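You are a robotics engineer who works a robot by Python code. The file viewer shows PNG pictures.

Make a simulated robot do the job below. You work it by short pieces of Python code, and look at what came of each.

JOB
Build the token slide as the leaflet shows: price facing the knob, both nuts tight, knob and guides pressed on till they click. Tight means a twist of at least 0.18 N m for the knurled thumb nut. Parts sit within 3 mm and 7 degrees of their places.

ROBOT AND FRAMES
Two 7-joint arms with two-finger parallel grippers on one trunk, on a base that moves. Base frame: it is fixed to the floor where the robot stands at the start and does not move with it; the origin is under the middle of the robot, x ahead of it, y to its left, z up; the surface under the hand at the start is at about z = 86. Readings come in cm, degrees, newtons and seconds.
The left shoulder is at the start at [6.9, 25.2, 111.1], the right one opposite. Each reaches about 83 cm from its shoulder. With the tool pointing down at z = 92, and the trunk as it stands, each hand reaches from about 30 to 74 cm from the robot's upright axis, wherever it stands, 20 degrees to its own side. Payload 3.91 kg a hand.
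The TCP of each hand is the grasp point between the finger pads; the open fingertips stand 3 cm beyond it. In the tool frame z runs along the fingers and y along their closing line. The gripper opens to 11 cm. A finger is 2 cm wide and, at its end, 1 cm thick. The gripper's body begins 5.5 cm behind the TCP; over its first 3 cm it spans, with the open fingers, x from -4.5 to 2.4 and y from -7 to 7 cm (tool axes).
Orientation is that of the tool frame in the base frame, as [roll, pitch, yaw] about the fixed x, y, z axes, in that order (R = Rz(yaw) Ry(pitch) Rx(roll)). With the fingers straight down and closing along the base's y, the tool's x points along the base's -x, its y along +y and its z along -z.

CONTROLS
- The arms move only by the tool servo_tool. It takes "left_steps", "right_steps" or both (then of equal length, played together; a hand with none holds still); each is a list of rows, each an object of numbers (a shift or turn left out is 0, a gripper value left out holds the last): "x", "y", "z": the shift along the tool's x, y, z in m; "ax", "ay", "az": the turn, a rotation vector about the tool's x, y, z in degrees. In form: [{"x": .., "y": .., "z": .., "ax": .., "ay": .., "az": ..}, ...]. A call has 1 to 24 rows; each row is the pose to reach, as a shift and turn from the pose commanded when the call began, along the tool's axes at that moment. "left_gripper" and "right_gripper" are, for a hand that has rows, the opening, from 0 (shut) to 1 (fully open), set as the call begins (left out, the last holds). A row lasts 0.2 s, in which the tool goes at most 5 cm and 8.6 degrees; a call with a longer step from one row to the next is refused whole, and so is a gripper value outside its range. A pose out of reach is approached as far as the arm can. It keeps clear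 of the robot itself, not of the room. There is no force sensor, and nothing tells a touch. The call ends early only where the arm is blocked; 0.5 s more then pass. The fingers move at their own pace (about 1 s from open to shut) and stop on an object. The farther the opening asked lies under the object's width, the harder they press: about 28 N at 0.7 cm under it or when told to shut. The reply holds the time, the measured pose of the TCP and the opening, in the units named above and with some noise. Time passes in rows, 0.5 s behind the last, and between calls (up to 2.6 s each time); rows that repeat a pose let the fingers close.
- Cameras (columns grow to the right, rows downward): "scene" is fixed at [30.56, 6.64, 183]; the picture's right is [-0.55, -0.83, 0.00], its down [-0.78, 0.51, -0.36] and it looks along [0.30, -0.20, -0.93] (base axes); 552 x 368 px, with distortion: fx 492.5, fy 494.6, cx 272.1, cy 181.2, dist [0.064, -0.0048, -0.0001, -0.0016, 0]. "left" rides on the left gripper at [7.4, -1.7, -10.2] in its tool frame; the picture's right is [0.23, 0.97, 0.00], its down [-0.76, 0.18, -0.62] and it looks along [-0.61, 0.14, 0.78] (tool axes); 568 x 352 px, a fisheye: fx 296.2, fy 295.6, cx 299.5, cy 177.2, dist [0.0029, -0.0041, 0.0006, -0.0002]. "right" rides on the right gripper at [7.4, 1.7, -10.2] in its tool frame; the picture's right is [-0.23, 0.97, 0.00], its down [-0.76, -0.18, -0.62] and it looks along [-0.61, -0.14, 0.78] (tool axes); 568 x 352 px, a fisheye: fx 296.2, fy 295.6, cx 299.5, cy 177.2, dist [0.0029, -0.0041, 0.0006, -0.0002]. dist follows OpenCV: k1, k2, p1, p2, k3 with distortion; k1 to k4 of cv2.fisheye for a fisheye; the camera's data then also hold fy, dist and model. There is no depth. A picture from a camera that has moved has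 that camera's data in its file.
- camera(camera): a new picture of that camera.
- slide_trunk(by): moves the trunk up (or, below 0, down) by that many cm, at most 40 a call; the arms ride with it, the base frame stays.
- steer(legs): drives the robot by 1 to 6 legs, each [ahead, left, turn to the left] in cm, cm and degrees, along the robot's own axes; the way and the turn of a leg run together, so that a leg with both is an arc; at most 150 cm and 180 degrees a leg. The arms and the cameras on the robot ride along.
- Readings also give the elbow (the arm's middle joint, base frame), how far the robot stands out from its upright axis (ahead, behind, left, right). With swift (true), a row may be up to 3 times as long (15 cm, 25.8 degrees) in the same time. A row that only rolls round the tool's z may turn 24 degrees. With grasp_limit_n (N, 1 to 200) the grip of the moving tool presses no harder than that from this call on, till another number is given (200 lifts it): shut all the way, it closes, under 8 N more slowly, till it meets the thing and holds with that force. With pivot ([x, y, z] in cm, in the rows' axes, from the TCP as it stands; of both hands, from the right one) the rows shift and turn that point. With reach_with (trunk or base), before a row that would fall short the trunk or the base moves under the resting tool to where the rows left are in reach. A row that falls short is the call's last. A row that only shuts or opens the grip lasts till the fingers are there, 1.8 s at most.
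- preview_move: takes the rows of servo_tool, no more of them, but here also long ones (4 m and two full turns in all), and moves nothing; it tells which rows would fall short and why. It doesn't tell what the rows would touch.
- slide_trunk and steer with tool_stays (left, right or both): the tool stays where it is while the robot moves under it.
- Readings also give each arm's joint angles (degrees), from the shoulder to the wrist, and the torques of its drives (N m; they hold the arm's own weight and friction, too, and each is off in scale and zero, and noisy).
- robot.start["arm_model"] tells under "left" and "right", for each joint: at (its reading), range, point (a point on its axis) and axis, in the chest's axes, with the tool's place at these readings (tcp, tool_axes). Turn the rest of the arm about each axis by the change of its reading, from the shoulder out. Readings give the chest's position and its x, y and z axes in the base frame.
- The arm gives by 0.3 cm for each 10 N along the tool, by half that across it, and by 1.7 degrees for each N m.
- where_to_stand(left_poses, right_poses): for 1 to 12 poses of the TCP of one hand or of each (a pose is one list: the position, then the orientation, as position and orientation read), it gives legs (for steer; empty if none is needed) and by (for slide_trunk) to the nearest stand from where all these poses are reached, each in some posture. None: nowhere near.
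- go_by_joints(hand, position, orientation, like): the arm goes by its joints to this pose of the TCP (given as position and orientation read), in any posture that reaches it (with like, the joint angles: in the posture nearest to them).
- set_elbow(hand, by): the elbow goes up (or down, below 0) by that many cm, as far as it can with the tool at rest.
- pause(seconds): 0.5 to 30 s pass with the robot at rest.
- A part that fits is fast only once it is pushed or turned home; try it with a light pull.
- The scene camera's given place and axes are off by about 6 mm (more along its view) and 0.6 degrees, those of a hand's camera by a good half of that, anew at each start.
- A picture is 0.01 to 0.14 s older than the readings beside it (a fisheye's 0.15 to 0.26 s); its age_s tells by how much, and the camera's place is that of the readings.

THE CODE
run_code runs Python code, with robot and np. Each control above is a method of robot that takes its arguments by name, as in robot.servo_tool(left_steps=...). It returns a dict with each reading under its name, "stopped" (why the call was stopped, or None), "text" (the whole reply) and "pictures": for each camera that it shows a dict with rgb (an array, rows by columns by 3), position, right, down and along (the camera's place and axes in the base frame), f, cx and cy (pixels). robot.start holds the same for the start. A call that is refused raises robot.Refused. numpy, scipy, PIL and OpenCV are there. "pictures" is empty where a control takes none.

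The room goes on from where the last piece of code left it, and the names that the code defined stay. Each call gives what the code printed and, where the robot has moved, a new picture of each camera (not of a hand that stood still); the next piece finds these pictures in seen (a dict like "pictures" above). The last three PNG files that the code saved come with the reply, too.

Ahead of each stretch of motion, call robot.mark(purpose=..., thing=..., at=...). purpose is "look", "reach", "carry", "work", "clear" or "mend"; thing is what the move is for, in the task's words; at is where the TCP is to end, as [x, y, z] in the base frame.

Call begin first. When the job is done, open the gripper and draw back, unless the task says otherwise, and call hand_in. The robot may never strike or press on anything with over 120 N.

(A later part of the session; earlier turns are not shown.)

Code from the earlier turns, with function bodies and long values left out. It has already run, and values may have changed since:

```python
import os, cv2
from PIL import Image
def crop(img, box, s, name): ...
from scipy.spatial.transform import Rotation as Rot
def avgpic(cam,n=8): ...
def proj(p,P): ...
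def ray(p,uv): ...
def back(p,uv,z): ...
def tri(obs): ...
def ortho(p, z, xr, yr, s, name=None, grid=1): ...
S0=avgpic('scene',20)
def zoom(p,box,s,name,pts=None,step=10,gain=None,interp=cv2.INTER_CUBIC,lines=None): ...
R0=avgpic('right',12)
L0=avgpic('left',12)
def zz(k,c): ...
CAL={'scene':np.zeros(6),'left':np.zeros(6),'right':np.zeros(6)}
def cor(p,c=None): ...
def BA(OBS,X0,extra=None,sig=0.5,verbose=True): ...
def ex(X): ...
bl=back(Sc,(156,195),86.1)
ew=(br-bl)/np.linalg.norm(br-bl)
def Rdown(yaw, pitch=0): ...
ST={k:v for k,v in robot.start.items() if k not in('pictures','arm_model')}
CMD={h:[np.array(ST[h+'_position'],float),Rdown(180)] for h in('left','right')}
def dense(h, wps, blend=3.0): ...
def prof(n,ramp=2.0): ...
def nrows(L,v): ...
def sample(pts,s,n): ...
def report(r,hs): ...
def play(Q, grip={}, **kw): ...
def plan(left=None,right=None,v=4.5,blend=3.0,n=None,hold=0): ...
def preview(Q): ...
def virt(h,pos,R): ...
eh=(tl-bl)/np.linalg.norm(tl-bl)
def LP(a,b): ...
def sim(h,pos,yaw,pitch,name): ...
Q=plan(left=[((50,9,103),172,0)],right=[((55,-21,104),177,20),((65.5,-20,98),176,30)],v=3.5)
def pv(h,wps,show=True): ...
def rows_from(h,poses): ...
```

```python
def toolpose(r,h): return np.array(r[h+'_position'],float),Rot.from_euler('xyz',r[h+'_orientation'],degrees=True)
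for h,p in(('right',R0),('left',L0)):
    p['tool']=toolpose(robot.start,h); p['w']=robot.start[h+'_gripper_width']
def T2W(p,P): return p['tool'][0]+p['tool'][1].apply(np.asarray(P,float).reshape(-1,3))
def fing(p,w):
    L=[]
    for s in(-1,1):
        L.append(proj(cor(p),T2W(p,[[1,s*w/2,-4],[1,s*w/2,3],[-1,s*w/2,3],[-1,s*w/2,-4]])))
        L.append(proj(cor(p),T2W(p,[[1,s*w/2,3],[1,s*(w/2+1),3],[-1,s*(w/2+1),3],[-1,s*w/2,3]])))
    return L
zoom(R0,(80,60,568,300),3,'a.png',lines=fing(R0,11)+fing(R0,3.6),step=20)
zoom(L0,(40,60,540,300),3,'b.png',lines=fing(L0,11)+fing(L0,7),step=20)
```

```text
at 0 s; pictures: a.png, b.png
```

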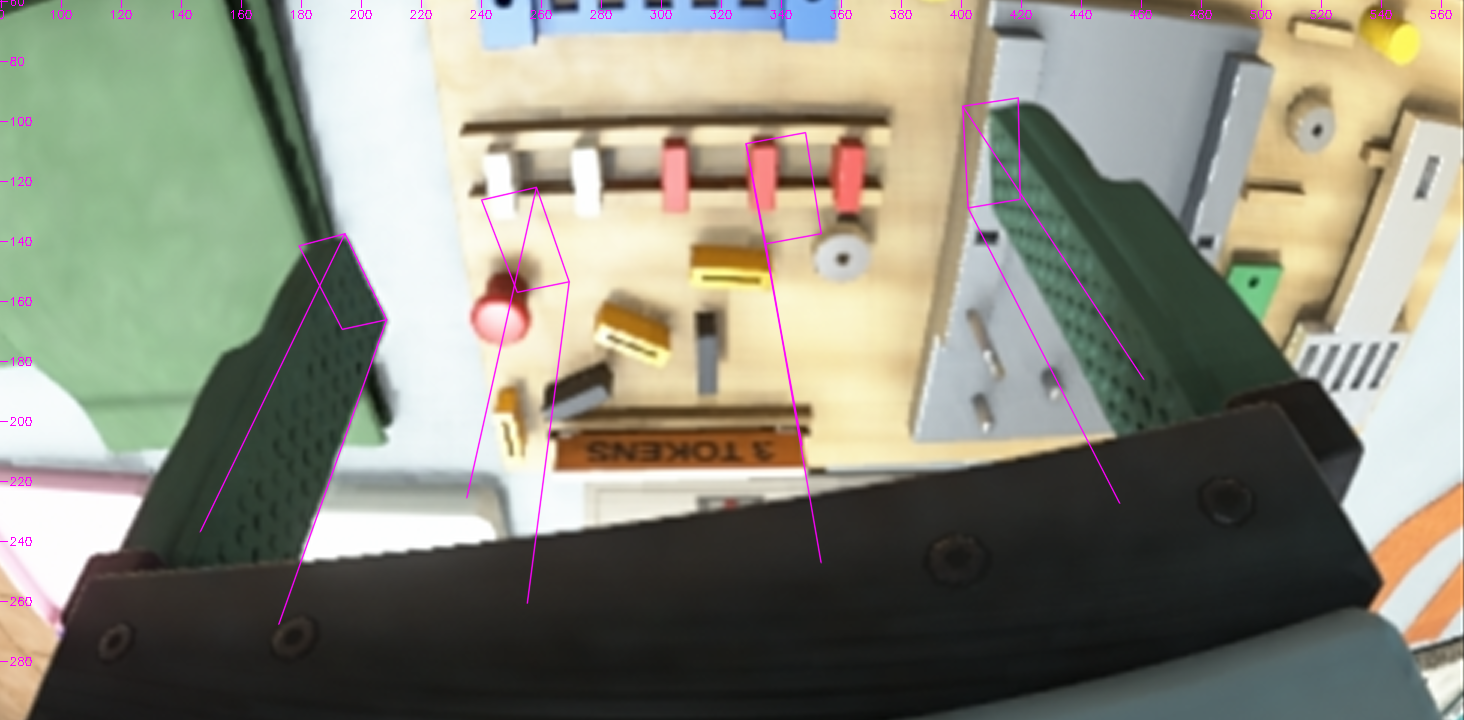

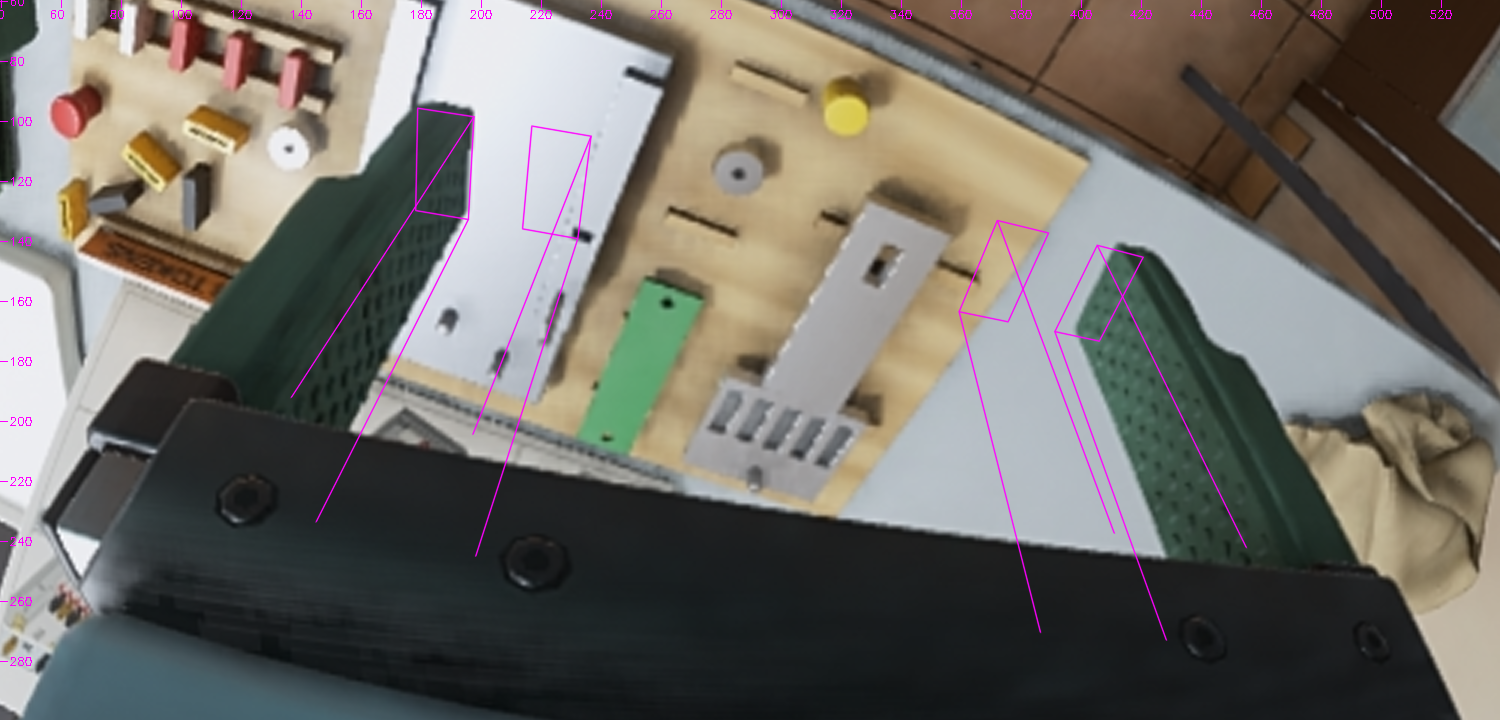

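```python
def snap(h,n=8):
    p=avgpic(h,n); p['cam']=h
    if h!='scene':
        p['tool']=toolpose(ST,h); p['w']=ST[h+'_gripper_width']; p['cmd']=(CMD[h][0].copy(),CMD[h][1])
    return p
robot.mark(purpose='look',thing='leaflet',at=[65,-21,98])
Q=plan(right=[((55,-21.5,104),178,20),((65,-21,98),176,30)],v=4.0,blend=6)
r=play(Q)
R1=snap('right',12)
zoom(cv2.rotate(R1['rgb'],cv2.ROTATE_180),(0,80,450,352),4,'a.png',step=1000)
```

```text
t 2.5 stopped: None
  right pos [64.91, -20.93, 98.09] err [-0.09  0.07  0.09] rot err [-0.17  0.11  0.2 ] w 11.01 
    q [119.5, 37.8, -85.0, 91.7, -114.9, 79.5, -121.1] tq [18.64, -0.65, 8.86, -0.23, -0.69, -0.17, -0.08]
  > right joints allow a turn about the tool's z of: [320.0, -50.0]
  chest [5.07, 0.04, 112.04]
at 2 s; pictures: scene, right, a.png
```

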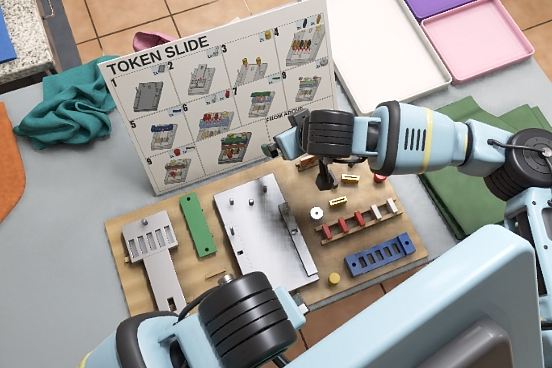

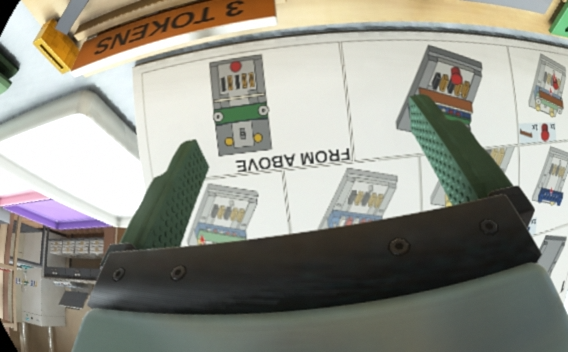

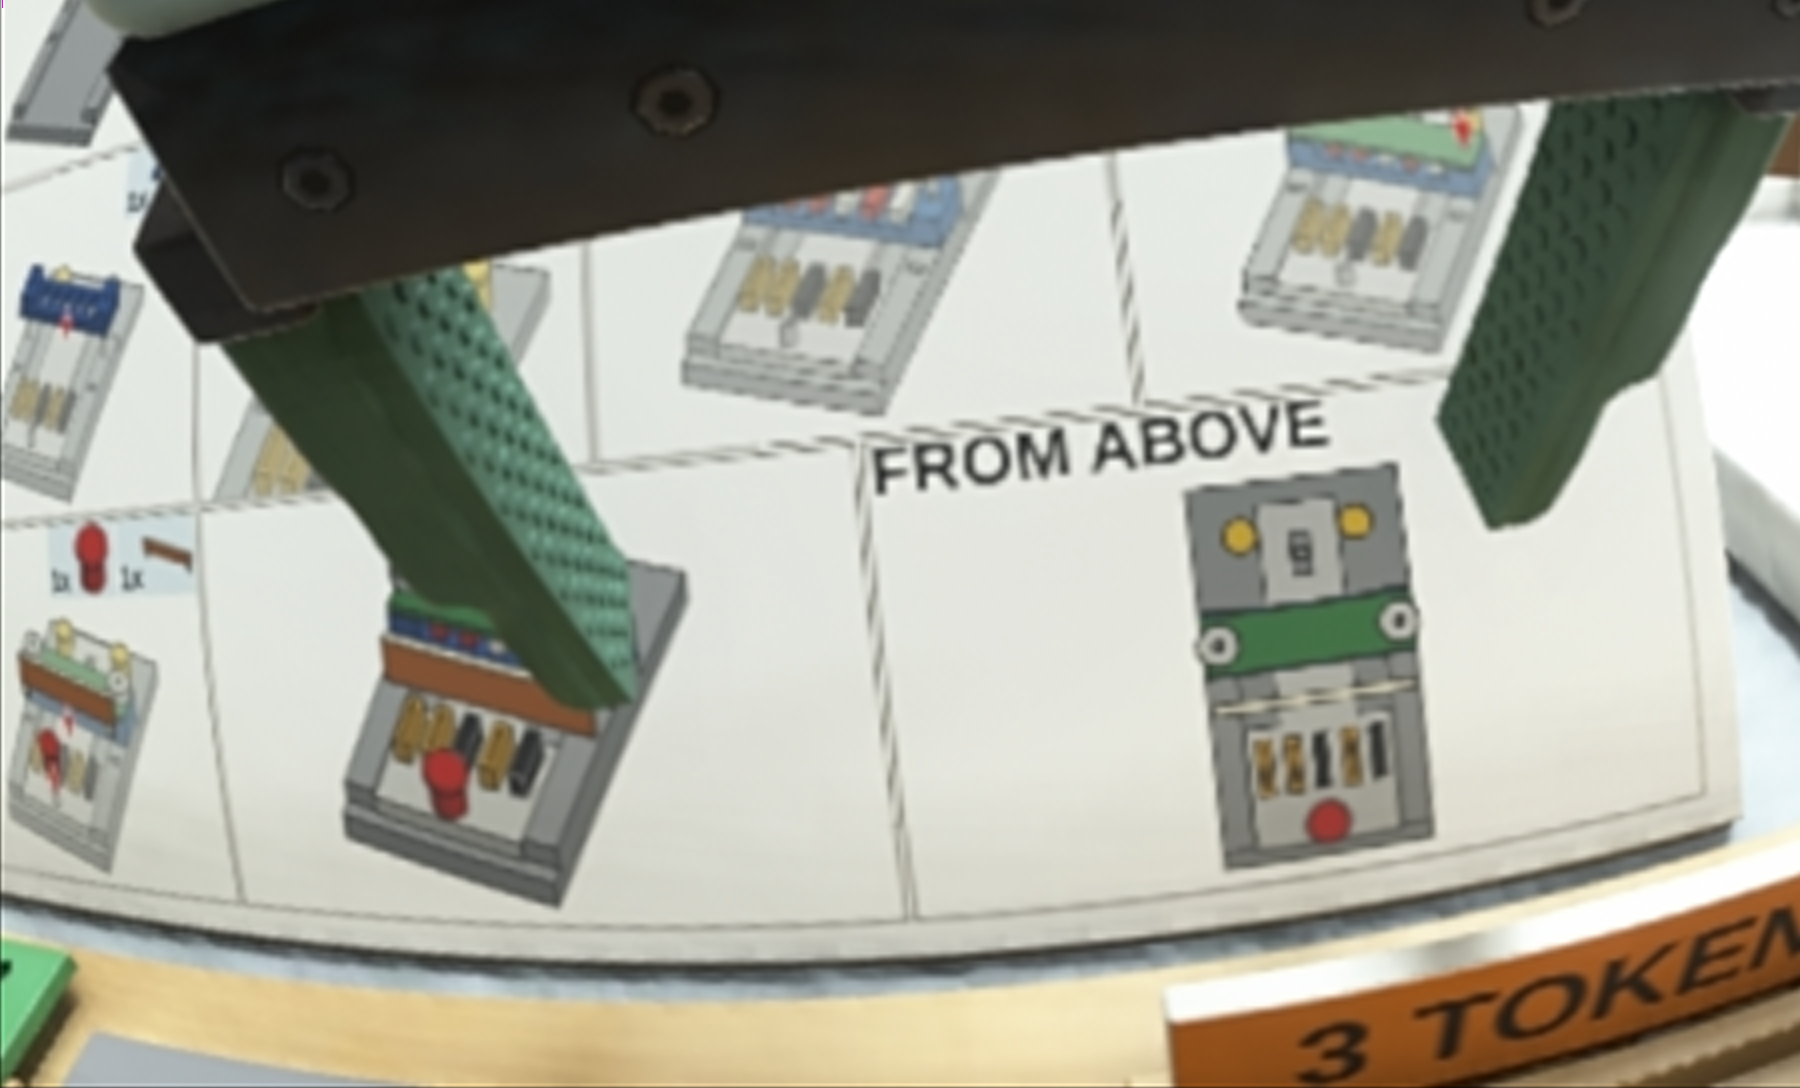

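```python
R1=snap('right',20); S1=snap('scene',10)
p=cor(R1)
def planeview(p,o,ea,eb,ar,br_,s):
    a=ar[0]+(np.arange(int((ar[1]-ar[0])*s))+.5)/s; b=br_[1]-(np.arange(int((br_[1]-br_[0])*s))+.5)/s
    A,B=np.meshgrid(a,b); uv=proj(p,o+A[...,None]*ea+B[...,None]*eb).astype(np.float32)
    return cv2.remap(p['rgb'],uv[...,0],uv[...,1],cv2.INTER_LANCZOS4)
im=planeview(p,bl,ew,eh,(29,39),(0,9.5),130); Image.fromarray(im).save('a.png')
im=planeview(p,bl,ew,eh,(0,26),(0,18),60); Image.fromarray(im).save('b.png')
zoom(S1,(220,80,440,310),6,'c.png')
```

```text
at 2 s; pictures: a.png, b.png, c.png
```

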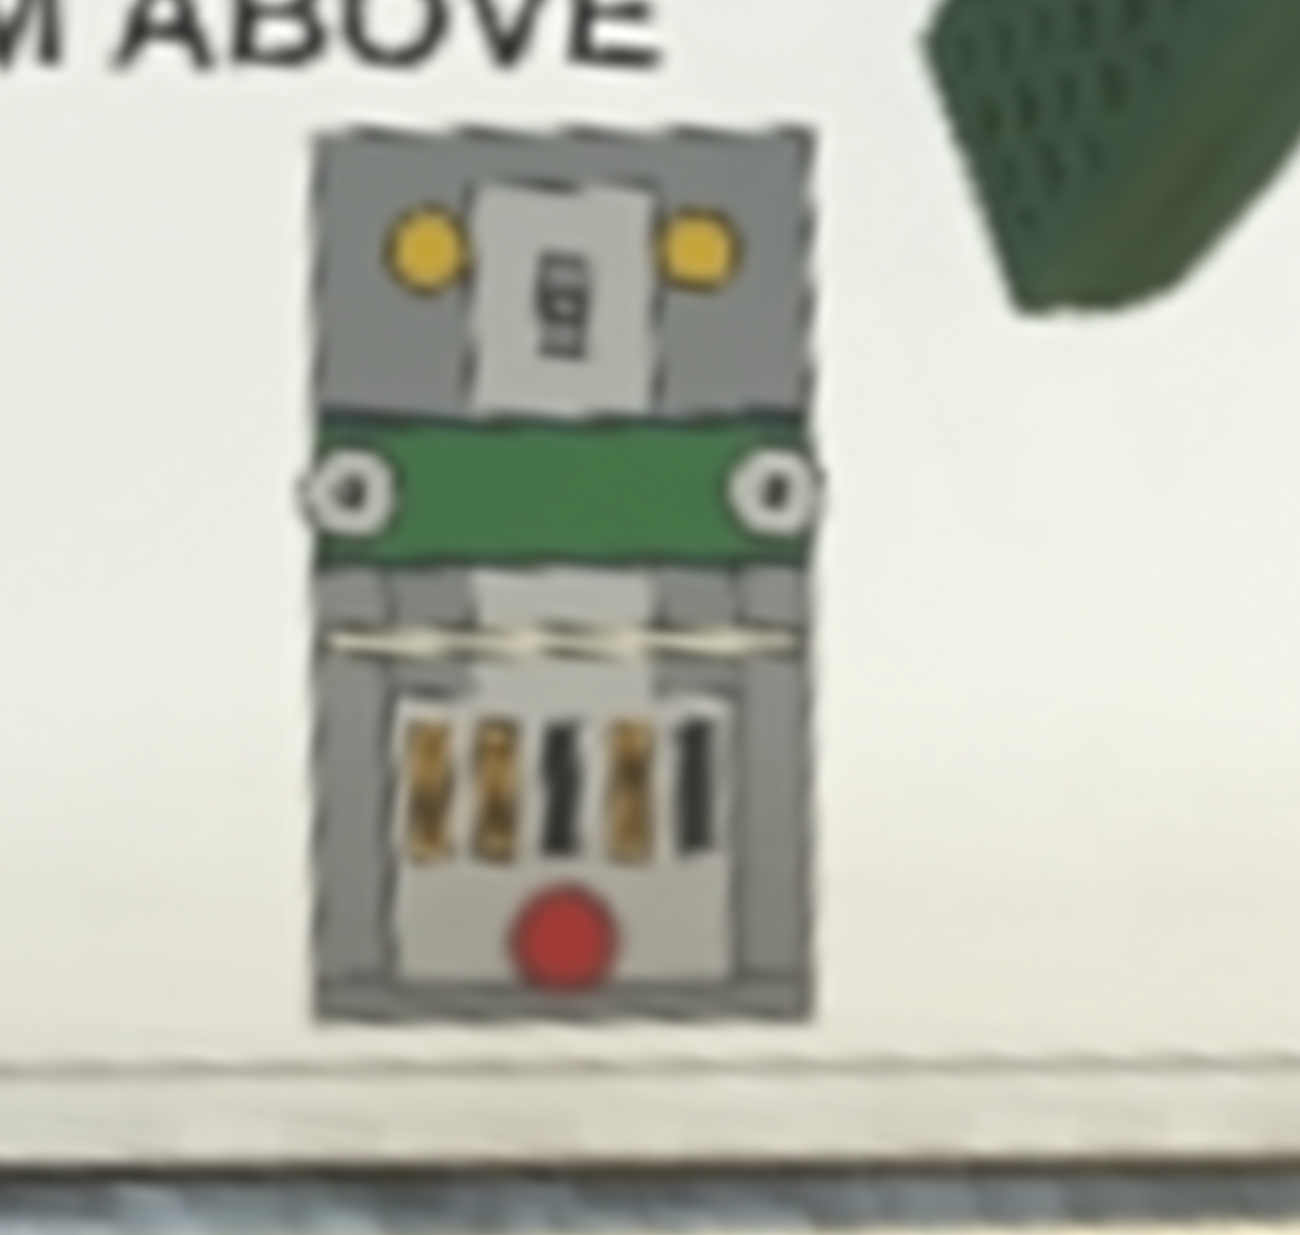

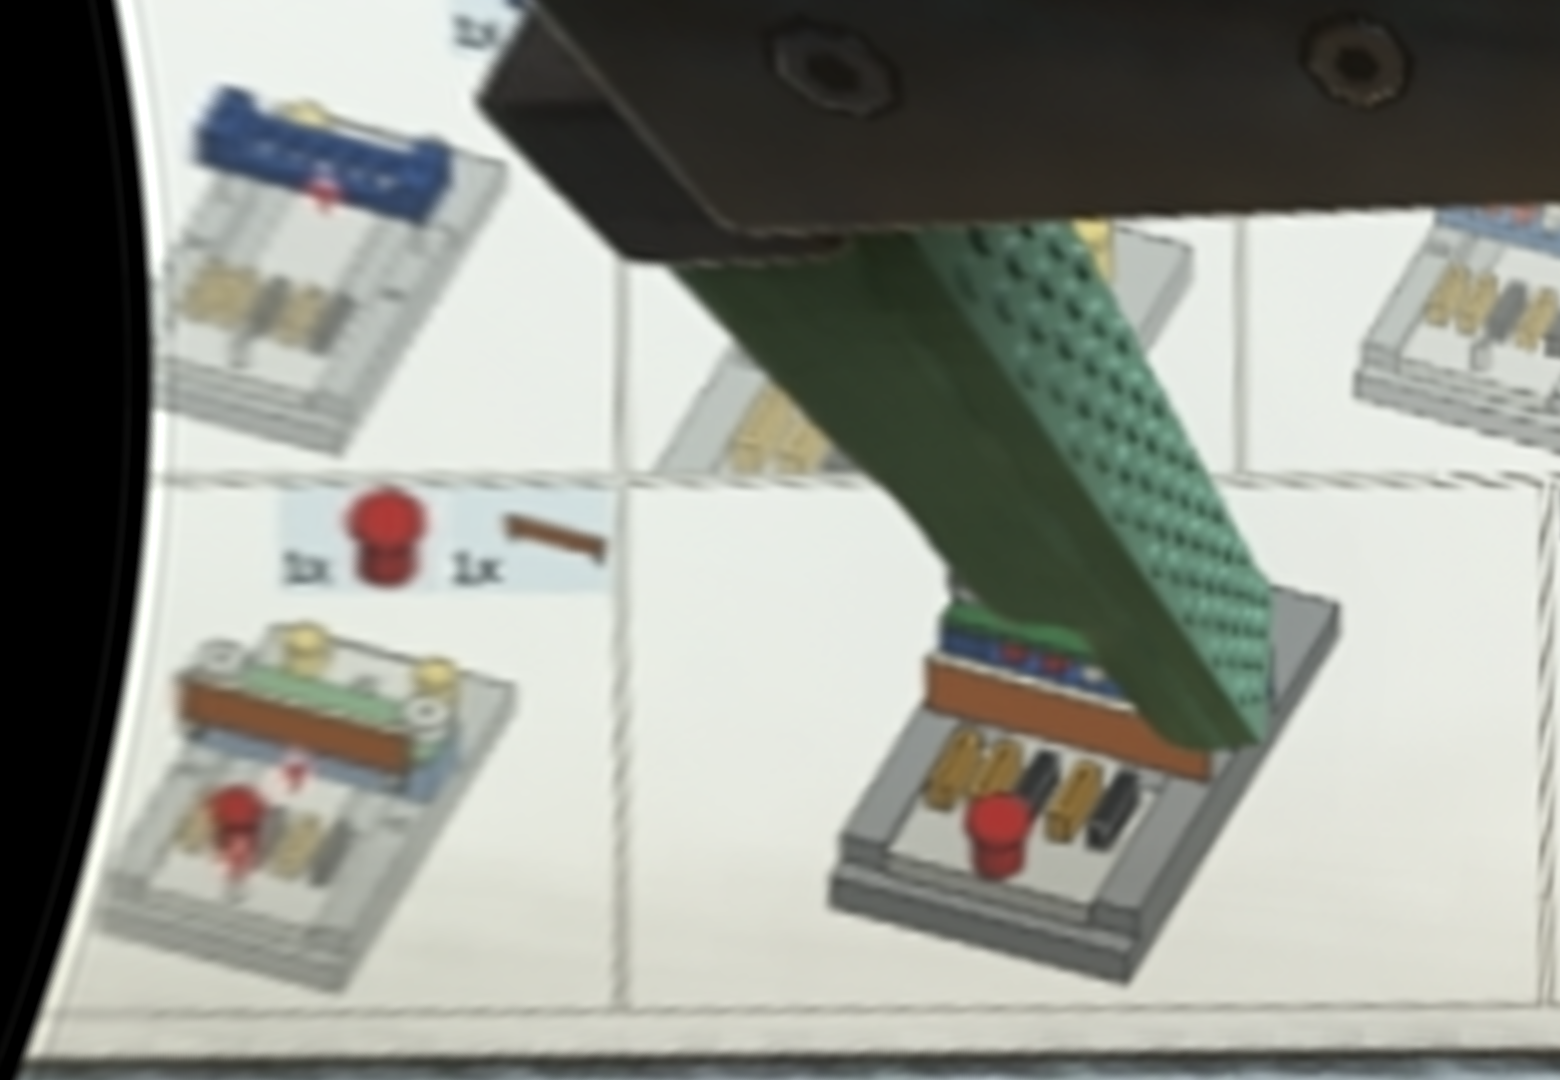

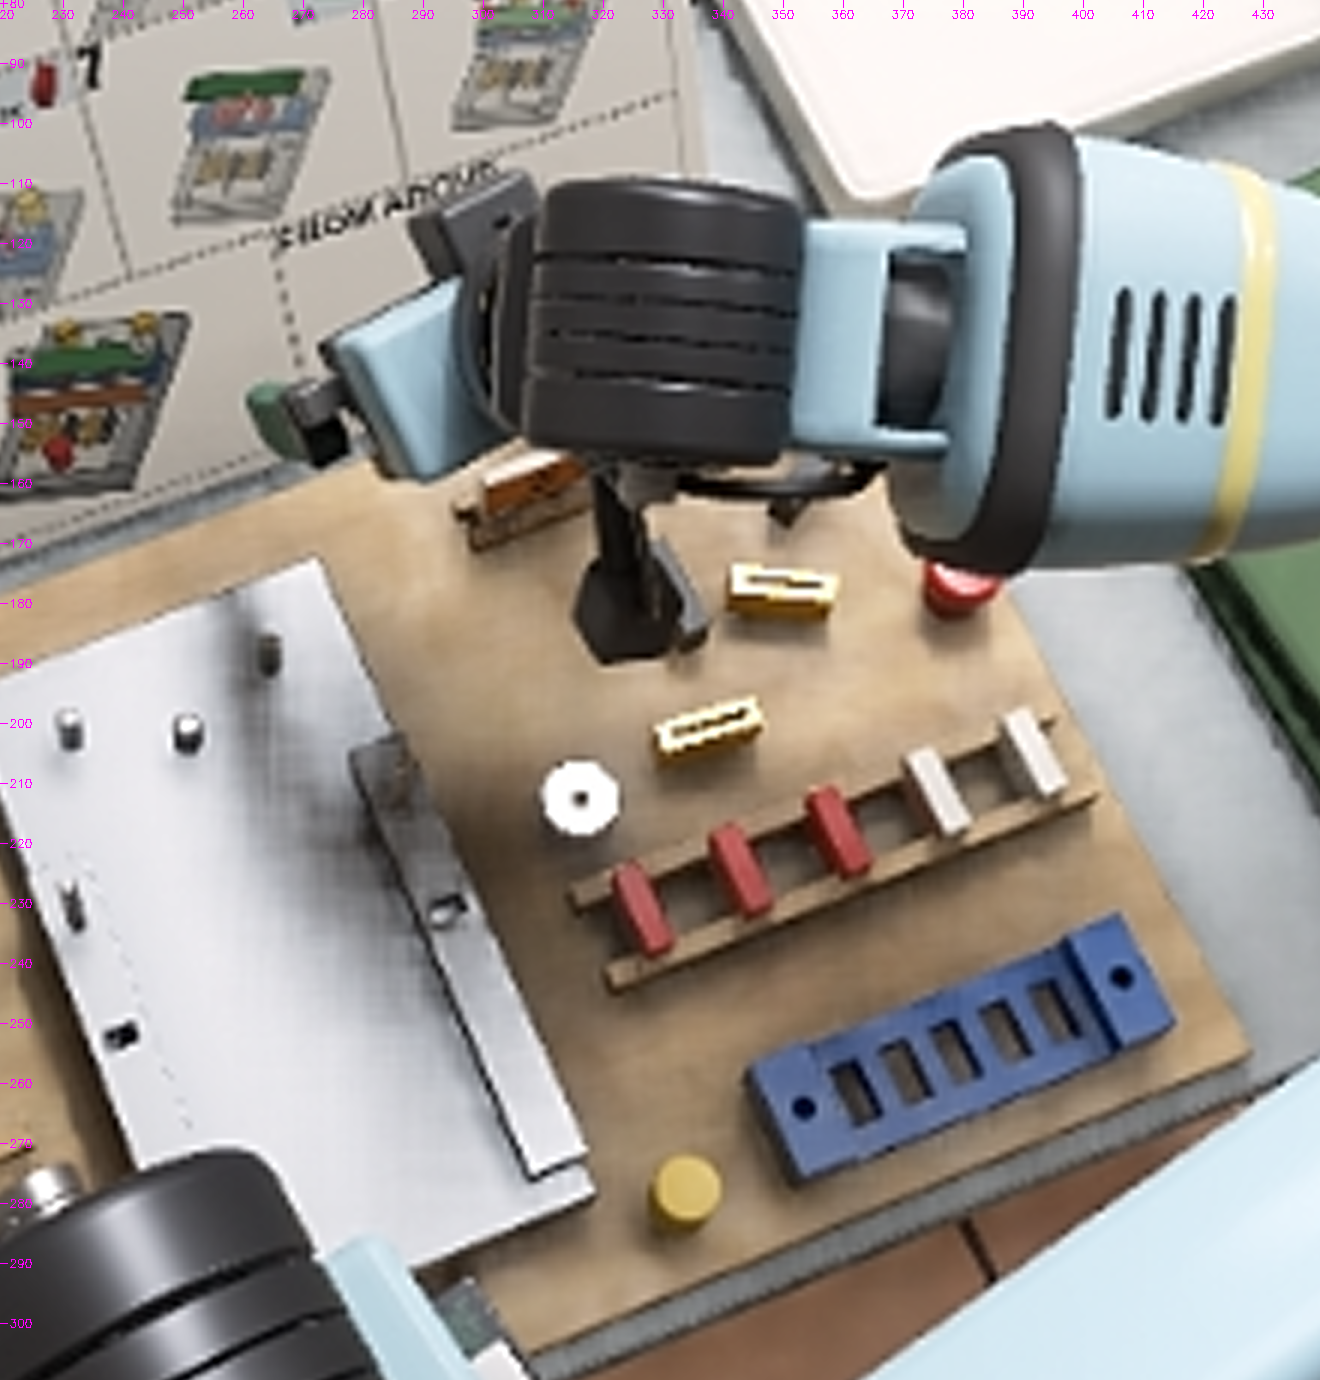

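```python
Q=plan(left=[((48,11,107),171,0),((54,13.5,101),168.6,0)],right=[((55,-24,103),182,15),((42,-25,103),190,0)],v=4.0,blend=6)
preview(Q)
robot.mark(purpose='reach',thing='slide',at=[54,13.5,101])
r=play(Q,grip={'left':7.0,'right':3.8})
L1=snap('left',12); R2=snap('right',12); S2=snap('scene',10)
zoom(L1,(0,0,568,270),3,'a.png',step=20); zoom(R2,(0,0,568,270),3,'b.png',step=20)
```

```text
9 rows; every row is in reach
t 4.8 stopped: None
  left pos [54.13, 13.62, 100.9] err [ 0.13  0.12 -0.1 ] rot err [-0.04 -0.2  -0.2 ] w 6.99 
    q [130.4, 29.5, -90.6, 90.3, 99.7, -94.8, 49.6] tq [18.12, -1.16, 9.2, -1.33, 0.21, -0.08, 0.08]
  right pos [42.03, -24.96, 102.97] err [ 0.03  0.04 -0.03] rot err [-0.18 -0.13  0.2 ] w 3.83 
    q [127.1, 55.9, -78.7, 120.9, -76.8, 103.0, -123.2] tq [13.95, -2.39, 7.52, -1.95, -0.13, 0.2, -0.09]
  > left joints allow a turn about the tool's z of: [220.0, -120.0]
  > right joints allow a turn about the tool's z of: [300.0, -50.0]
  chest [5.12, 0.01, 111.88]
at 5 s; pictures: scene, right, left, a.png, b.png
```

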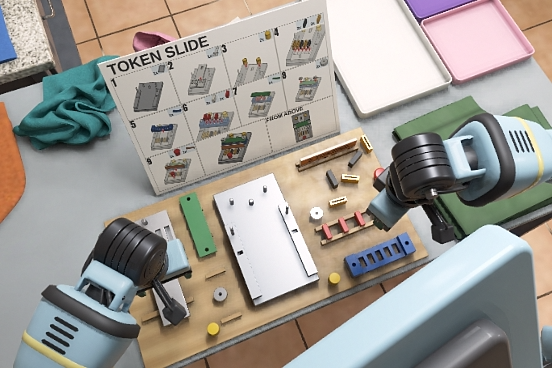

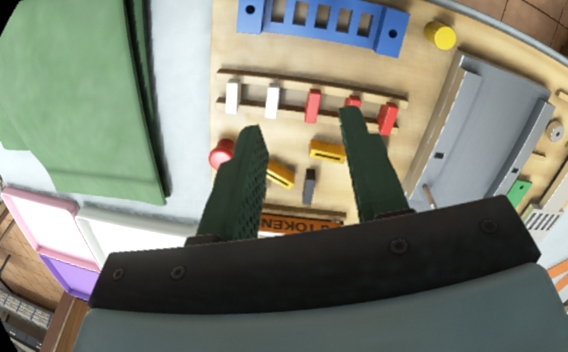

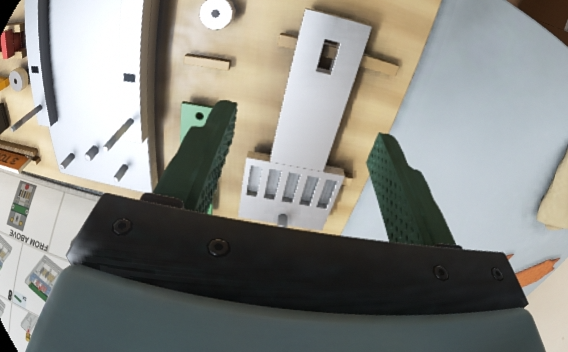

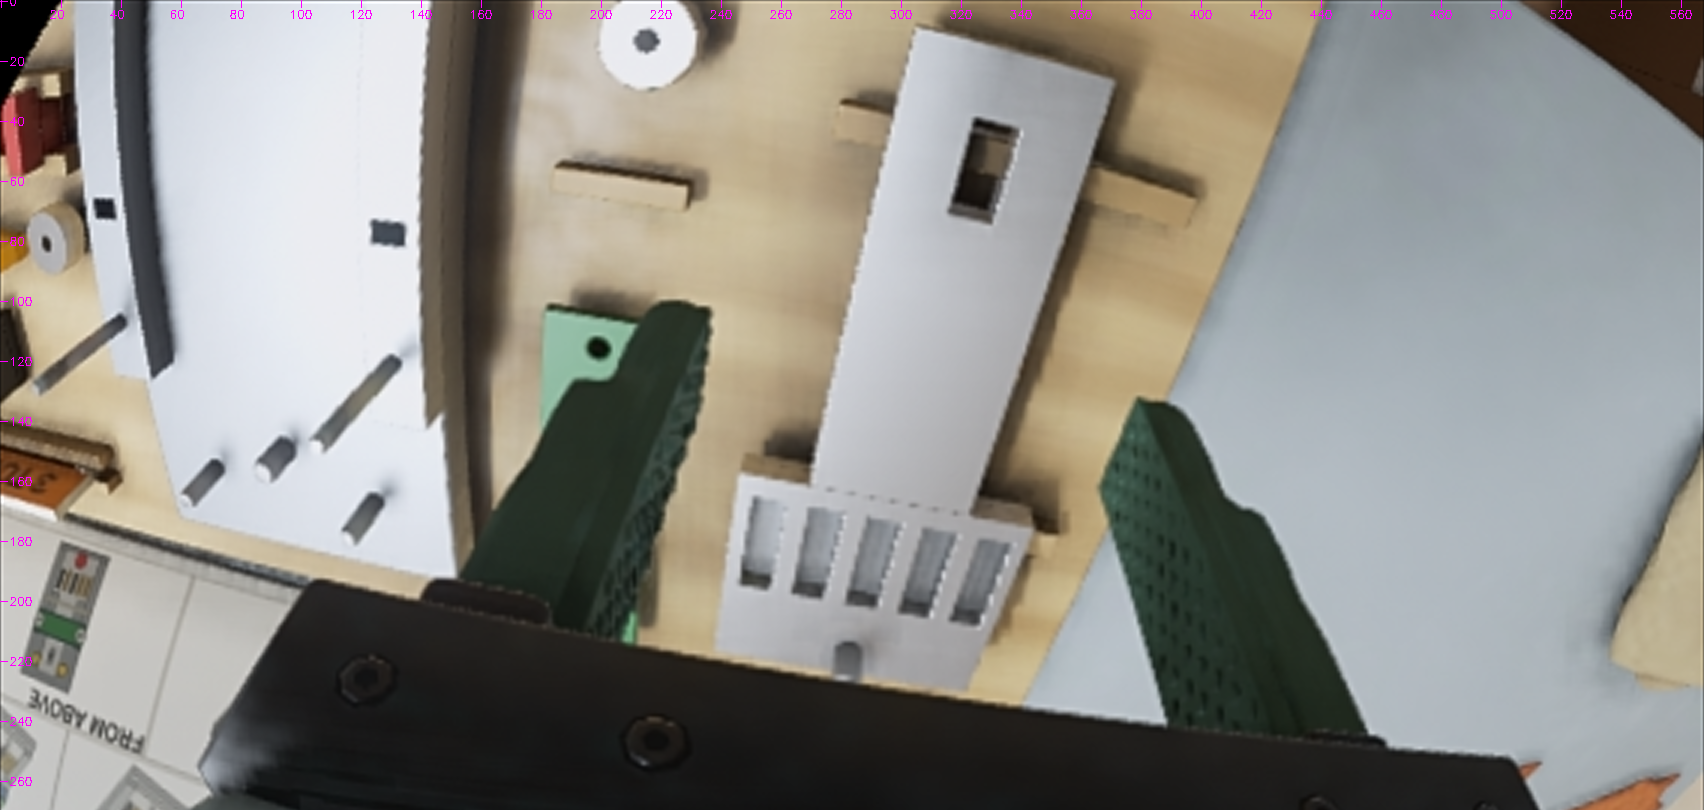

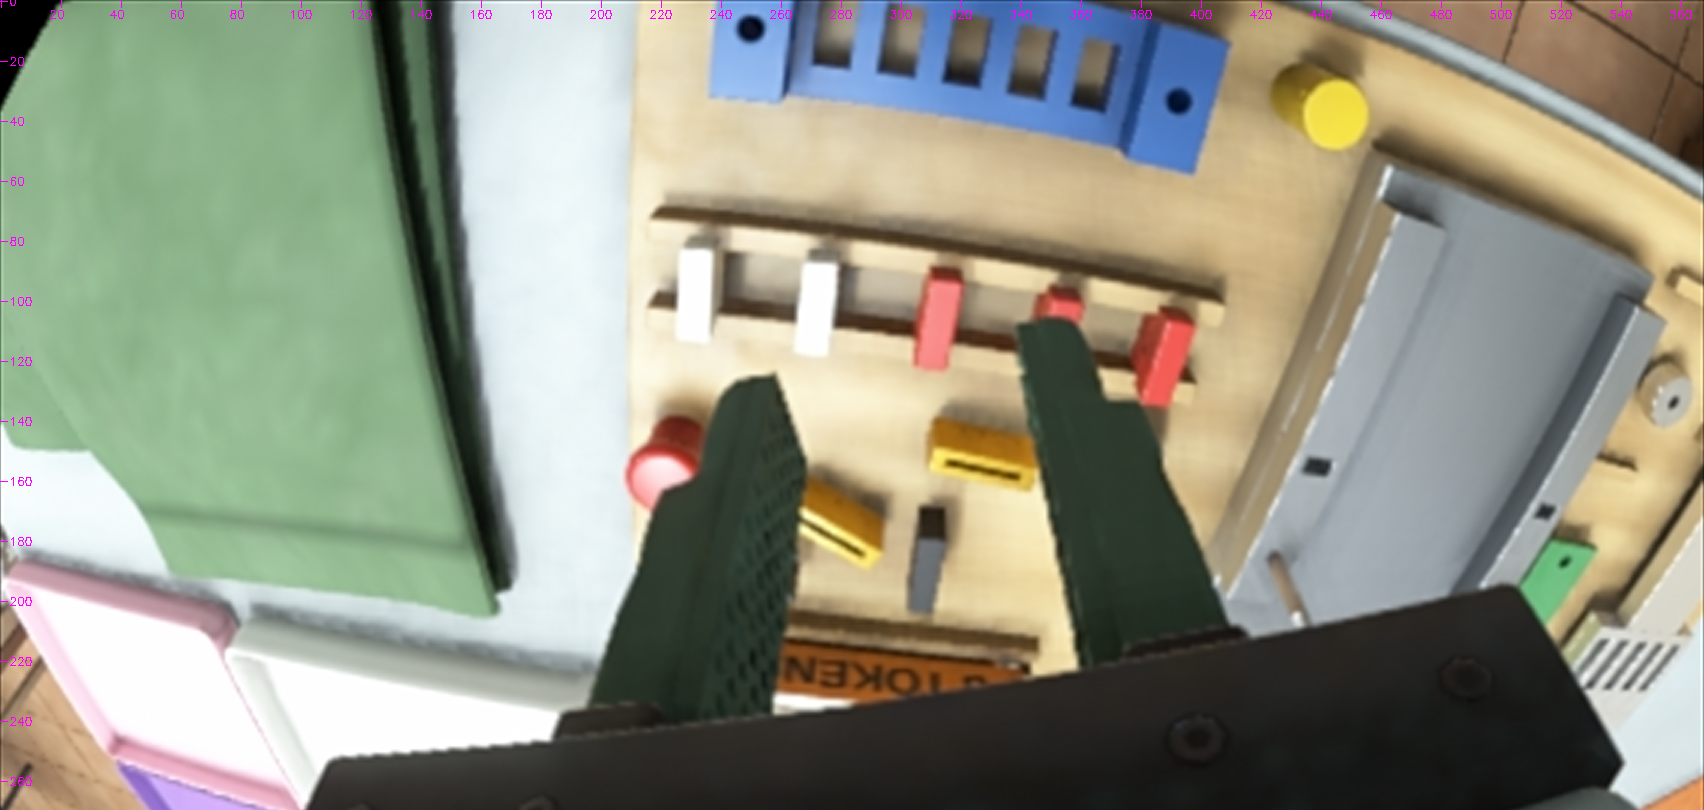

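```python
open('fw.py','w').write(r'''
from scipy.ndimage import map_coordinates, gaussian_filter1d
PAR={};PRI={}
def setp(n,v,s): PAR[n]=float(v);PRI[n]=(float(v),float(s))
def dims(o,**k):
    for n,(v,s) in k.items(): setp(o+'.'+n,v,s)
def newpose(n,x,y,z,a,s=(.5,.5,.5,3),tilt=None):
    for k,v,q in zip('xyza',(x,y,z,a),s): setp(n+'@'+k,v,q)
    if tilt: setp(n+'@p',0,tilt);setp(n+'@q',0,tilt)
def Rz(a):
    a=np.radians(a);c,s=np.cos(a),np.sin(a);return np.array([[c,-s,0],[s,c,0],[0,0,1.]])
def pose_of(n,P=None):
    P=PAR if P is None else P
    R=Rz(P[n+'@a'])
    if n+'@p' in P: R=R@Rot.from_rotvec(np.radians([P[n+'@p'],P[n+'@q'],0])).as_matrix()
    t=np.array([P[n+'@x'],P[n+'@y'],P[n+'@z']])
    if n in PARENT:
        t0,R0_=pose_of(PARENT[n],P); return t0+R0_@t,R0_@R
    return t,R
PARENT={}
def W(n,q): t,R=pose_of(n); return t+np.asarray(q,float)@R.T
class G:
    def __init__(s): s.E={};s.B=[]
    def line(s,n,a,b): s.E[n]=('l',a,b)
    def rect(s,n,u0,u1,v0,v1,z,skip=''):
        c=[(u0,v0,z),(u1,v0,z),(u1,v1,z),(u0,v1,z)]
        for i,k in enumerate('rfln'):
            if k not in skip: s.line(n+k,c[i],c[(i+1)%4])
    def box(s,n,u0,u1,v0,v1,z0,z1,skip='',bot=None,vert=False):
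        s.rect(n,u0,u1,v0,v1,z1,skip); s.B.append((u0,u1,v0,v1,z0,z1))
        if bot is not None: s.rect(n+'_b',u0,u1,v0,v1,z0,bot)
        if vert:
            for i,(u,v) in enumerate([(u0,v0),(u1,v0),(u1,v1),(u0,v1)]): s.line(n+'_v%d'%i,(u,v,z0),(u,v,z1))
    def circ(s,n,u,v,z,r): s.E[n]=('c',(u,v,z),r)
    def cyl(s,n,u,v,z0,z1,r,top=True,bot=False):
        if top: s.circ(n+'t',u,v,z1,r)
        if bot: s.E[n+'b']=('cb',(u,v,z0),r)
        for k in(-1,1): s.E[n+'s%d'%k]=('s',(u,v,z0),(u,v,z1),r*k)
        s.B.append(('c',u,v,z0,z1,r))
MODELS={}
class D:
    def __init__(s,P,o): s.P=P;s.o=o+'.'
    def __getattr__(s,k): return s.P[s.o+k]
def epts(e,t,cl):
    if e[0]=='l': a=np.array(e[1]);return a+t[:,None]*(np.array(e[2])-a)
    if e[0] in('c','cb'): return np.array(e[1])+e[2]*np.stack([np.cos(2*np.pi*t),np.sin(2*np.pi*t),0*t],1)
    a=np.array(e[1],float);d=cl-a;L=np.hypot(d[0],d[1]);k=e[3]/L
    off=e[3]*(np.array([-d[1],d[0],0])/L*np.sqrt(max(1-k*k,0))+np.array([d[0],d[1],0])/L*k)
    return a+off+t[:,None]*(np.array(e[2])-a)
PICS={}
for c in('scene','left','right'):
    for i,s in enumerate([.4,.4,.8,.4,.4,.4] if c=='scene' else [.22,.22,.25,.25,.25,.25]): setp(f'{c}#{i}',0,s);PAR[f'{c}#{i}']=float(CAL[c][i])
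def addpic(n,p,objs,mask=None):
    p['name']=n;p['objs']=dict(objs);p['mask']=mask;PICS[n]=p;p['M']={}
    A=np.array([p['right'],p['down'],p['along']]).T;U,_,Vt=np.linalg.svd(A);p['A']=U@Vt
    if p['cam']!='scene':
        for i,s in enumerate([.025]*3+[.05]*3): setp(f'{n}~{i}',0,s)
def camof(p,P=None):
    P=PAR if P is None else P
    c=np.array([P[f"{p['cam']}#{i}"] for i in range(6)]);A=p['A']
    pos=p['position']+A@c[:3];B=A@Rot.from_rotvec(np.radians(c[3:])).as_matrix()
    q={k:p[k] for k in('f','fy','cx','cy','dist','model','rgb')}
    if p['cam']!='scene':
        d=np.array([P[f"{p['name']}~{i}"] for i in range(6)]);dR=Rot.from_rotvec(np.radians(d[3:])).as_matrix();t=p['tool'][0]
        pos=t+d[:3]+dR@(pos-t);B=dR@B;q['tool']=(t+d[:3],dR@p['tool'][1].as_matrix())
    q['position']=pos;q['right'],q['down'],q['along']=B.T
    return q
HELD=set()
def opose(p,q,inst,P):
    t,R=pose_of(inst,P)
    if inst in HELD:
        tt,TR=q['tool'];TR=TR@np.diag([-1.,1,-1]);return tt+TR@t,TR@R
    return t,R
def hitbox(Pl,cl,b,eps=0.03):
    d=cl-Pl
    if b[0]=='c':
        _,u,v,z0,z1,r=b;r-=eps;o=Pl[:,:2]-[u,v];a=(d[:,:2]**2).sum(1);bb=(o*d[:,:2]).sum(1);c=(o**2).sum(1)-r*r;D_=bb*bb-a*c;s=np.sqrt(np.maximum(D_,0))
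        t0=(-bb-s)/a;t1=(-bb+s)/a;za=(z0+eps-Pl[:,2])/d[:,2];zb=(z1-eps-Pl[:,2])/d[:,2]
        return (D_>0)&(np.maximum(np.maximum(t0,np.minimum(za,zb)),0)<np.minimum(np.minimum(t1,np.maximum(za,zb)),1))
    lo=np.array(b[0::2])+eps;hi=np.array(b[1::2])-eps;d=np.where(abs(d)<1e-9,1e-9,d)
    t0=(lo-Pl)/d;t1=(hi-Pl)/d
    return np.maximum(np.minimum(t0,t1).max(1),0)<np.minimum(np.maximum(t0,t1).min(1),1)
def scene_of(p,P=None):
    P=PAR if P is None else P
    q=camof(p,P);out={}
    for inst,m in p['objs'].items():
        t,R=opose(p,q,inst,P);out[inst]=(MODELS[m](D(P,m)),t,R,R.T@(q['position']-t))
    return q,out
def visible(p,q,sc,Pw,own=None):
    ok=np.ones(len(Pw),bool)
    for inst,(g,t,R,cl) in sc.items():
        Pl=(Pw-t)@R
        for b in g.B: ok&=~hitbox(Pl,cl,b,0.03 if inst==own else -0.06)
    if p['cam']!='scene':
        t,R=q['tool'];Pl=(Pw-t)@R;cl=R.T@(q['position']-t);w=p['w']/2+.15
        for b in[(-1.15,1.15,w,w+1.35,-6,3.1),(-1.15,1.15,-w-1.35,-w,-6,3.1),(-1.3,1.4,w,w+2.3,-6,0.6),(-1.3,1.4,-w-2.3,-w,-6,0.6),(-4.5,2.65,-7.3,7.3,-9,-5.3)]: ok&=~hitbox(Pl,cl,b,0)
    uv=proj(q,Pw);h,w=p['rgb'].shape[:2];ok&=(uv[:,0]>4)&(uv[:,0]<w-5)&(uv[:,1]>3)&(uv[:,1]<h-4)
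    if p['mask']:
        for poly in p['mask']:
            pp=np.float32(poly); ok&=np.array([cv2.pointPolygonTest(pp,(float(a),float(b)),False)<0 for a,b in uv])
    return ok
def measure(p,insts=None,rng=2.0,thr=6,step=2.5,skip=()):
    q,sc=scene_of(p);img=p['rgbf']
    for inst,(g,t,R,cl) in sc.items():
        if insts is not None and inst not in insts: continue
        M={};names=[];T=[];PW=[];PW2=[]
        for n,e in g.E.items():
            if any(n.startswith(k) for k in tuple(skip)+tuple(p.get('skip',{}).get(inst,()))): continue
            tt=np.linspace(0,1,13);uv=proj(q,epts(e,tt,cl)@R.T+t);L=np.linalg.norm(np.diff(uv,axis=0),axis=1).sum()
            if L<5 or L>2000: continue
            if e[0] in('c','cb'):
                k=int(min(max(L/step,8),40));tt=(np.arange(k)+.5)/k
                if e[0]=='cb':
                    nn=np.stack([np.cos(2*np.pi*tt),np.sin(2*np.pi*tt)],1);dd=(cl-e[1])[:2];tt=tt[nn@dd/np.linalg.norm(dd)>.3]
            else: k=int(min(max((L-4)/step,1),40));tt=2/L+(1-4/L)*(np.arange(k)+.5)/k
            names+=[n]*len(tt);T.append(tt);PW.append(epts(e,tt,cl)@R.T+t);PW2.append(epts(e,tt+1e-3,cl)@R.T+t)
        if not names: p['M'][inst]={};continue
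        names=np.array(names);T=np.concatenate(T);PW=np.concatenate(PW);PW2=np.concatenate(PW2)
        ok=visible(p,q,sc,PW,inst);names=names[ok];T=T[ok];uv=proj(q,PW[ok]);tg=proj(q,PW2[ok])-uv
        if not len(T): p['M'][inst]={};continue
        tg/=np.linalg.norm(tg,axis=1)[:,None];nr=np.stack([-tg[:,1],tg[:,0]],1)
        s=np.arange(-rng-2,rng+2.01,.2);S=uv[:,None,None]+s[None,:,None,None]*nr[:,None,None]+np.array([-1,0,1.])[None,None,:,None]*tg[:,None,None]
        if 'spl' not in p:
            from scipy.ndimage import spline_filter
            p['spl']=[spline_filter(img[...,c].astype(float),3,mode='mirror') for c in range(3)]
        V=np.stack([map_coordinates(p['spl'][c],[S[...,1],S[...,0]],order=3,prefilter=False,mode='mirror').mean(2) for c in range(3)],-1)
        Gm=np.linalg.norm(gaussian_filter1d(V,2.0,axis=1,order=1),axis=2)/.2/1.73
        for i in range(len(T)):
            gm=Gm[i];pk=[j for j in range(1,len(s)-1) if gm[j]>=gm[j-1] and gm[j]>gm[j+1] and abs(s[j])<=rng and gm[j]>thr and gm[j]>.3*gm[max(j-12,0):j+13].max()]
            if not pk: continue
            j=max(pk,key=lambda j:gm[j]*np.exp(-.5*(s[j]/rng*1.3)**2));o=s[j]+.2*.5*(gm[j-1]-gm[j+1])/(gm[j-1]-2*gm[j]+gm[j+1])
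            M.setdefault(str(names[i]),[]).append(np.r_[T[i],uv[i]+o*nr[i],nr[i]])
        p['M'][inst]={n:np.array(v) for n,v in M.items()}
def resid(p,P):
    q=camof(p,P);Ps=[];Ms=[];Ws=[]
    for inst,M in p['M'].items():
        if not M or inst not in p['objs']: continue
        m=p['objs'][inst];g=MODELS[m](D(P,m));t,R=opose(p,q,inst,P);cl=R.T@(q['position']-t)
        Ps.append(np.concatenate([epts(g.E[n],v[:,0],cl) for n,v in M.items()])@R.T+t);Ms+=list(M.values())
        Ws+=[np.full(len(v),1/np.sqrt(1+len(v)/3)) for v in M.values()]
    if not Ps: return np.zeros(0),np.zeros(0)
    Ms=np.concatenate(Ms);return ((proj(q,np.concatenate(Ps))-Ms[:,1:3])*Ms[:,3:5]).sum(1),np.concatenate(Ws)
def deps(p):
    d=[p['cam']+'#',p['name']+'~']
    for inst,M in p['M'].items():
        if M and inst in p['objs']:
            d+=[inst+'@',p['objs'][inst]+'.'];k=inst
            while k in PARENT: k=PARENT[k];d.append(k+'@')
    return tuple(d)
SD={}
def solve(pics,free=None,iters=4,sig=.35,noise=True):
    pics=[PICS[p] if isinstance(p,str) else p for p in pics];dp=[deps(p) for p in pics]
    names=[n for n in PAR if any(n.startswith(d) for d in dp) and PRI[n][1]>0 and(free is None or n.startswith(tuple(free)) or(noise and '~' in n))]
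    mu=np.array([PRI[n][0] for n in names]);sg=np.array([PRI[n][1] for n in names]);Js=None
    for it in range(iters):
        x=np.array([PAR[n] for n in names]);H=np.diag(1/sg**2);b=(x-mu)/sg**2
        if it in(0,3):
            Js=[]
            for p,d in zip(pics,dp):
                r,w=resid(p,PAR);J=np.zeros((len(r),len(names)))
                for j,n in enumerate(names):
                    if n.startswith(d): v=PAR[n];PAR[n]=v+1e-3;J[:,j]=(resid(p,PAR)[0]-r)/1e-3;PAR[n]=v
                Js.append(J)
        for p,J in zip(pics,Js):
            r,w=resid(p,PAR);ww=w**2/sig**2/(1+(r/(.6 if it else 1.5))**2);H+=J.T@(J*ww[:,None]);b+=J.T@(r*ww)
        dx=-np.linalg.solve(H,b)
        for n,v in zip(names,x+dx): PAR[n]=float(v)
    for n,v in zip(names,np.sqrt(np.diag(np.linalg.inv(H)))): SD[n]=v
    for c in CAL: CAL[c]=np.array([PAR[f'{c}#{i}'] for i in range(6)])
    return ' '.join(f"{p['name']}:{len(r)}/{1.48*np.median(abs(r)) if len(r) else 0:.2f}" for p in pics for r in[resid(p,PAR)[0]])
def fit(pics,free=None,insts=None,rngs=(3,2,1.3),also=(),**k):
    for rg in rngs:
        for p in pics: measure(PICS[p],insts,rg)
        s=solve(list(pics)+list(also),free,**k)
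    print(s)
def show(*pre):
    for k in pre: print(k,' '.join(f"{n[len(k):]}={PAR[n]:.2f}({SD.get(n,0)*100:.0f})" for n in PAR if n.startswith(k)))
def overlay(p,box,s,name,insts=None,meas=True,**k):
    p=PICS[p] if isinstance(p,str) else p
    im=zoom(p,box,s,None,step=k.pop('step',20),**k);q,sc=scene_of(p);x0,y0=int(box[0]),int(box[1])
    T=lambda a:(int(round(((a[0]-x0+.5)*s-.5)*16)),int(round(((a[1]-y0+.5)*s-.5)*16)))
    for inst,(g,t,R,cl) in sc.items():
        if insts is not None and inst not in insts: continue
        Pw=np.concatenate([epts(e,np.linspace(0,1,25),cl)@R.T+t for e in g.E.values()]);ok=visible(p,q,sc,Pw,inst);uv=proj(q,Pw)
        for i in range(len(uv)-1):
            if i%25!=24 and ok[i] and ok[i+1]: cv2.line(im,T(uv[i]),T(uv[i+1]),(255,0,255),1,cv2.LINE_AA,4)
        if meas:
            for v in p['M'].get(inst,{}).values():
                for m in v: cv2.circle(im,T(m[1:3]),20,(0,255,0),-1,cv2.LINE_AA,4)
    if name: Image.fromarray(im).save(name)
    return im
''')
exec(open('fw.py').read())
def m_base(d):
    g=G(); g.box('pl',d.un,d.uf,-d.hw,d.hw,-1.0,0,skip='rl')
    for s,k in((1,'L'),(-1,'R')):
        v0,v1=sorted((s*d.ri,s*d.hw)); g.box('rail'+k,d.rn,d.rf,v0,v1,0,d.rh)
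        g.line('foot'+k,(d.rn,s*d.ri,0),(d.rf,s*d.ri,0)); g.line('side'+k,(d.rf,s*d.hw,0),(d.uf,s*d.hw,0))
        g.rect('sh'+k,d.su-d.sl,d.su+d.sl,s*d.sv-d.sw,s*d.sv+d.sw,d.rh)
        g.cyl('stud'+k,d.tu,s*d.tv,d.rh,d.th,d.tr,bot=True); g.cyl('gp'+k,d.gu,s*d.gv,0,d.gh,d.gr,bot=True)
    g.cyl('cp',0,0,0,d.ch,d.cr,bot=True); return g
MODELS['base']=m_base
dims('base',un=(-18.9,.4),uf=(4.5,.4),hw=(6.5,.2),ri=(4.6,.2),rn=(-17.8,.4),rf=(-2.9,.4),rh=(1.55,.3),su=(-8.75,.3),sl=(.33,.2),sv=(5.6,.2),sw=(.5,.2),tu=(-4.85,.3),tv=(5.55,.2),th=(5.8,.6),tr=(.25,.1),gu=(1.45,.2),gv=(3.6,.2),gh=(1.9,.4),gr=(.33,.1),ch=(1.35,.4),cr=(.45,.1))
newpose('B',60.65,-7.72,89.12,-11.4)
def m_slide(d):
    g=G(); g.box('tail',d.us,d.ut,-d.tw,d.tw,-d.t,0,skip='n'); g.box('head',d.ue,d.us,-d.hw,d.hw,-d.t,0,skip='f')
    g.line('shl',(d.us,d.tw,0),(d.us,d.hw,0)); g.line('shr',(d.us,-d.tw,0),(d.us,-d.hw,0))
    g.rect('slot',-d.sl,d.sl,-d.sw,d.sw,0)
    for i in range(5): g.rect('pk%d'%i,d.pu-d.pl,d.pu+d.pl,(2-i)*d.pp-d.pw,(2-i)*d.pp+d.pw,0)
    g.cyl('kp',d.ku,0,0,d.kh,d.kr,bot=True); return g
MODELS['slide']=m_slide
dims('slide',us=(-10.3,.4),ut=(3.15,.3),tw=(2.45,.2),t=(1.2,0),ue=(-17.8,.4),hw=(4.45,.2),sl=(1.3,.2),sw=(.57,.15),pu=(-12.75,.4),pl=(1.85,.2),pp=(1.73,.1),pw=(.58,.15),ku=(-16.7,.4),kh=(1.5,.5),kr=(.33,.1))
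newpose('S0',51.96,15.29,89.55,168.7)
for n,p in(('S0',S0),('S2',S2),('L0',L0),('L1',L1),('R0',R0),('R2',R2)): addpic(n,p,{'B':'base','S0':'slide'})
S0['mask']=[[(110,368),(112,318),(176,310),(190,293),(218,273),(262,268),(290,283),(312,305),(310,368)]]
S2['mask']=[[(10,368),(60,240),(120,205),(195,240),(195,330),(130,368)]]
for p in (L1,R2):
    v=virt(p['cam'],*p['tool']); print(p['position'],v['position'],p['along'],v['along'])
overlay('L1',(0,0,400,240),4,'a.png'); overlay('R0',(370,40,568,220),6,'b.png'); overlay('S2',(200,160,330,315),7,'c.png')
```

```text
[ 46.51  13.49 111.12] [ 46.58  13.33 111.04] [ 0.63  0.02 -0.78] [ 0.62  0.02 -0.78]
[ 34.44 -24.47 113.06] [ 34.36 -24.51 113.21] [ 0.62 -0.04 -0.78] [ 0.63 -0.03 -0.78]
at 5 s; pictures: a.png, b.png, c.png
```

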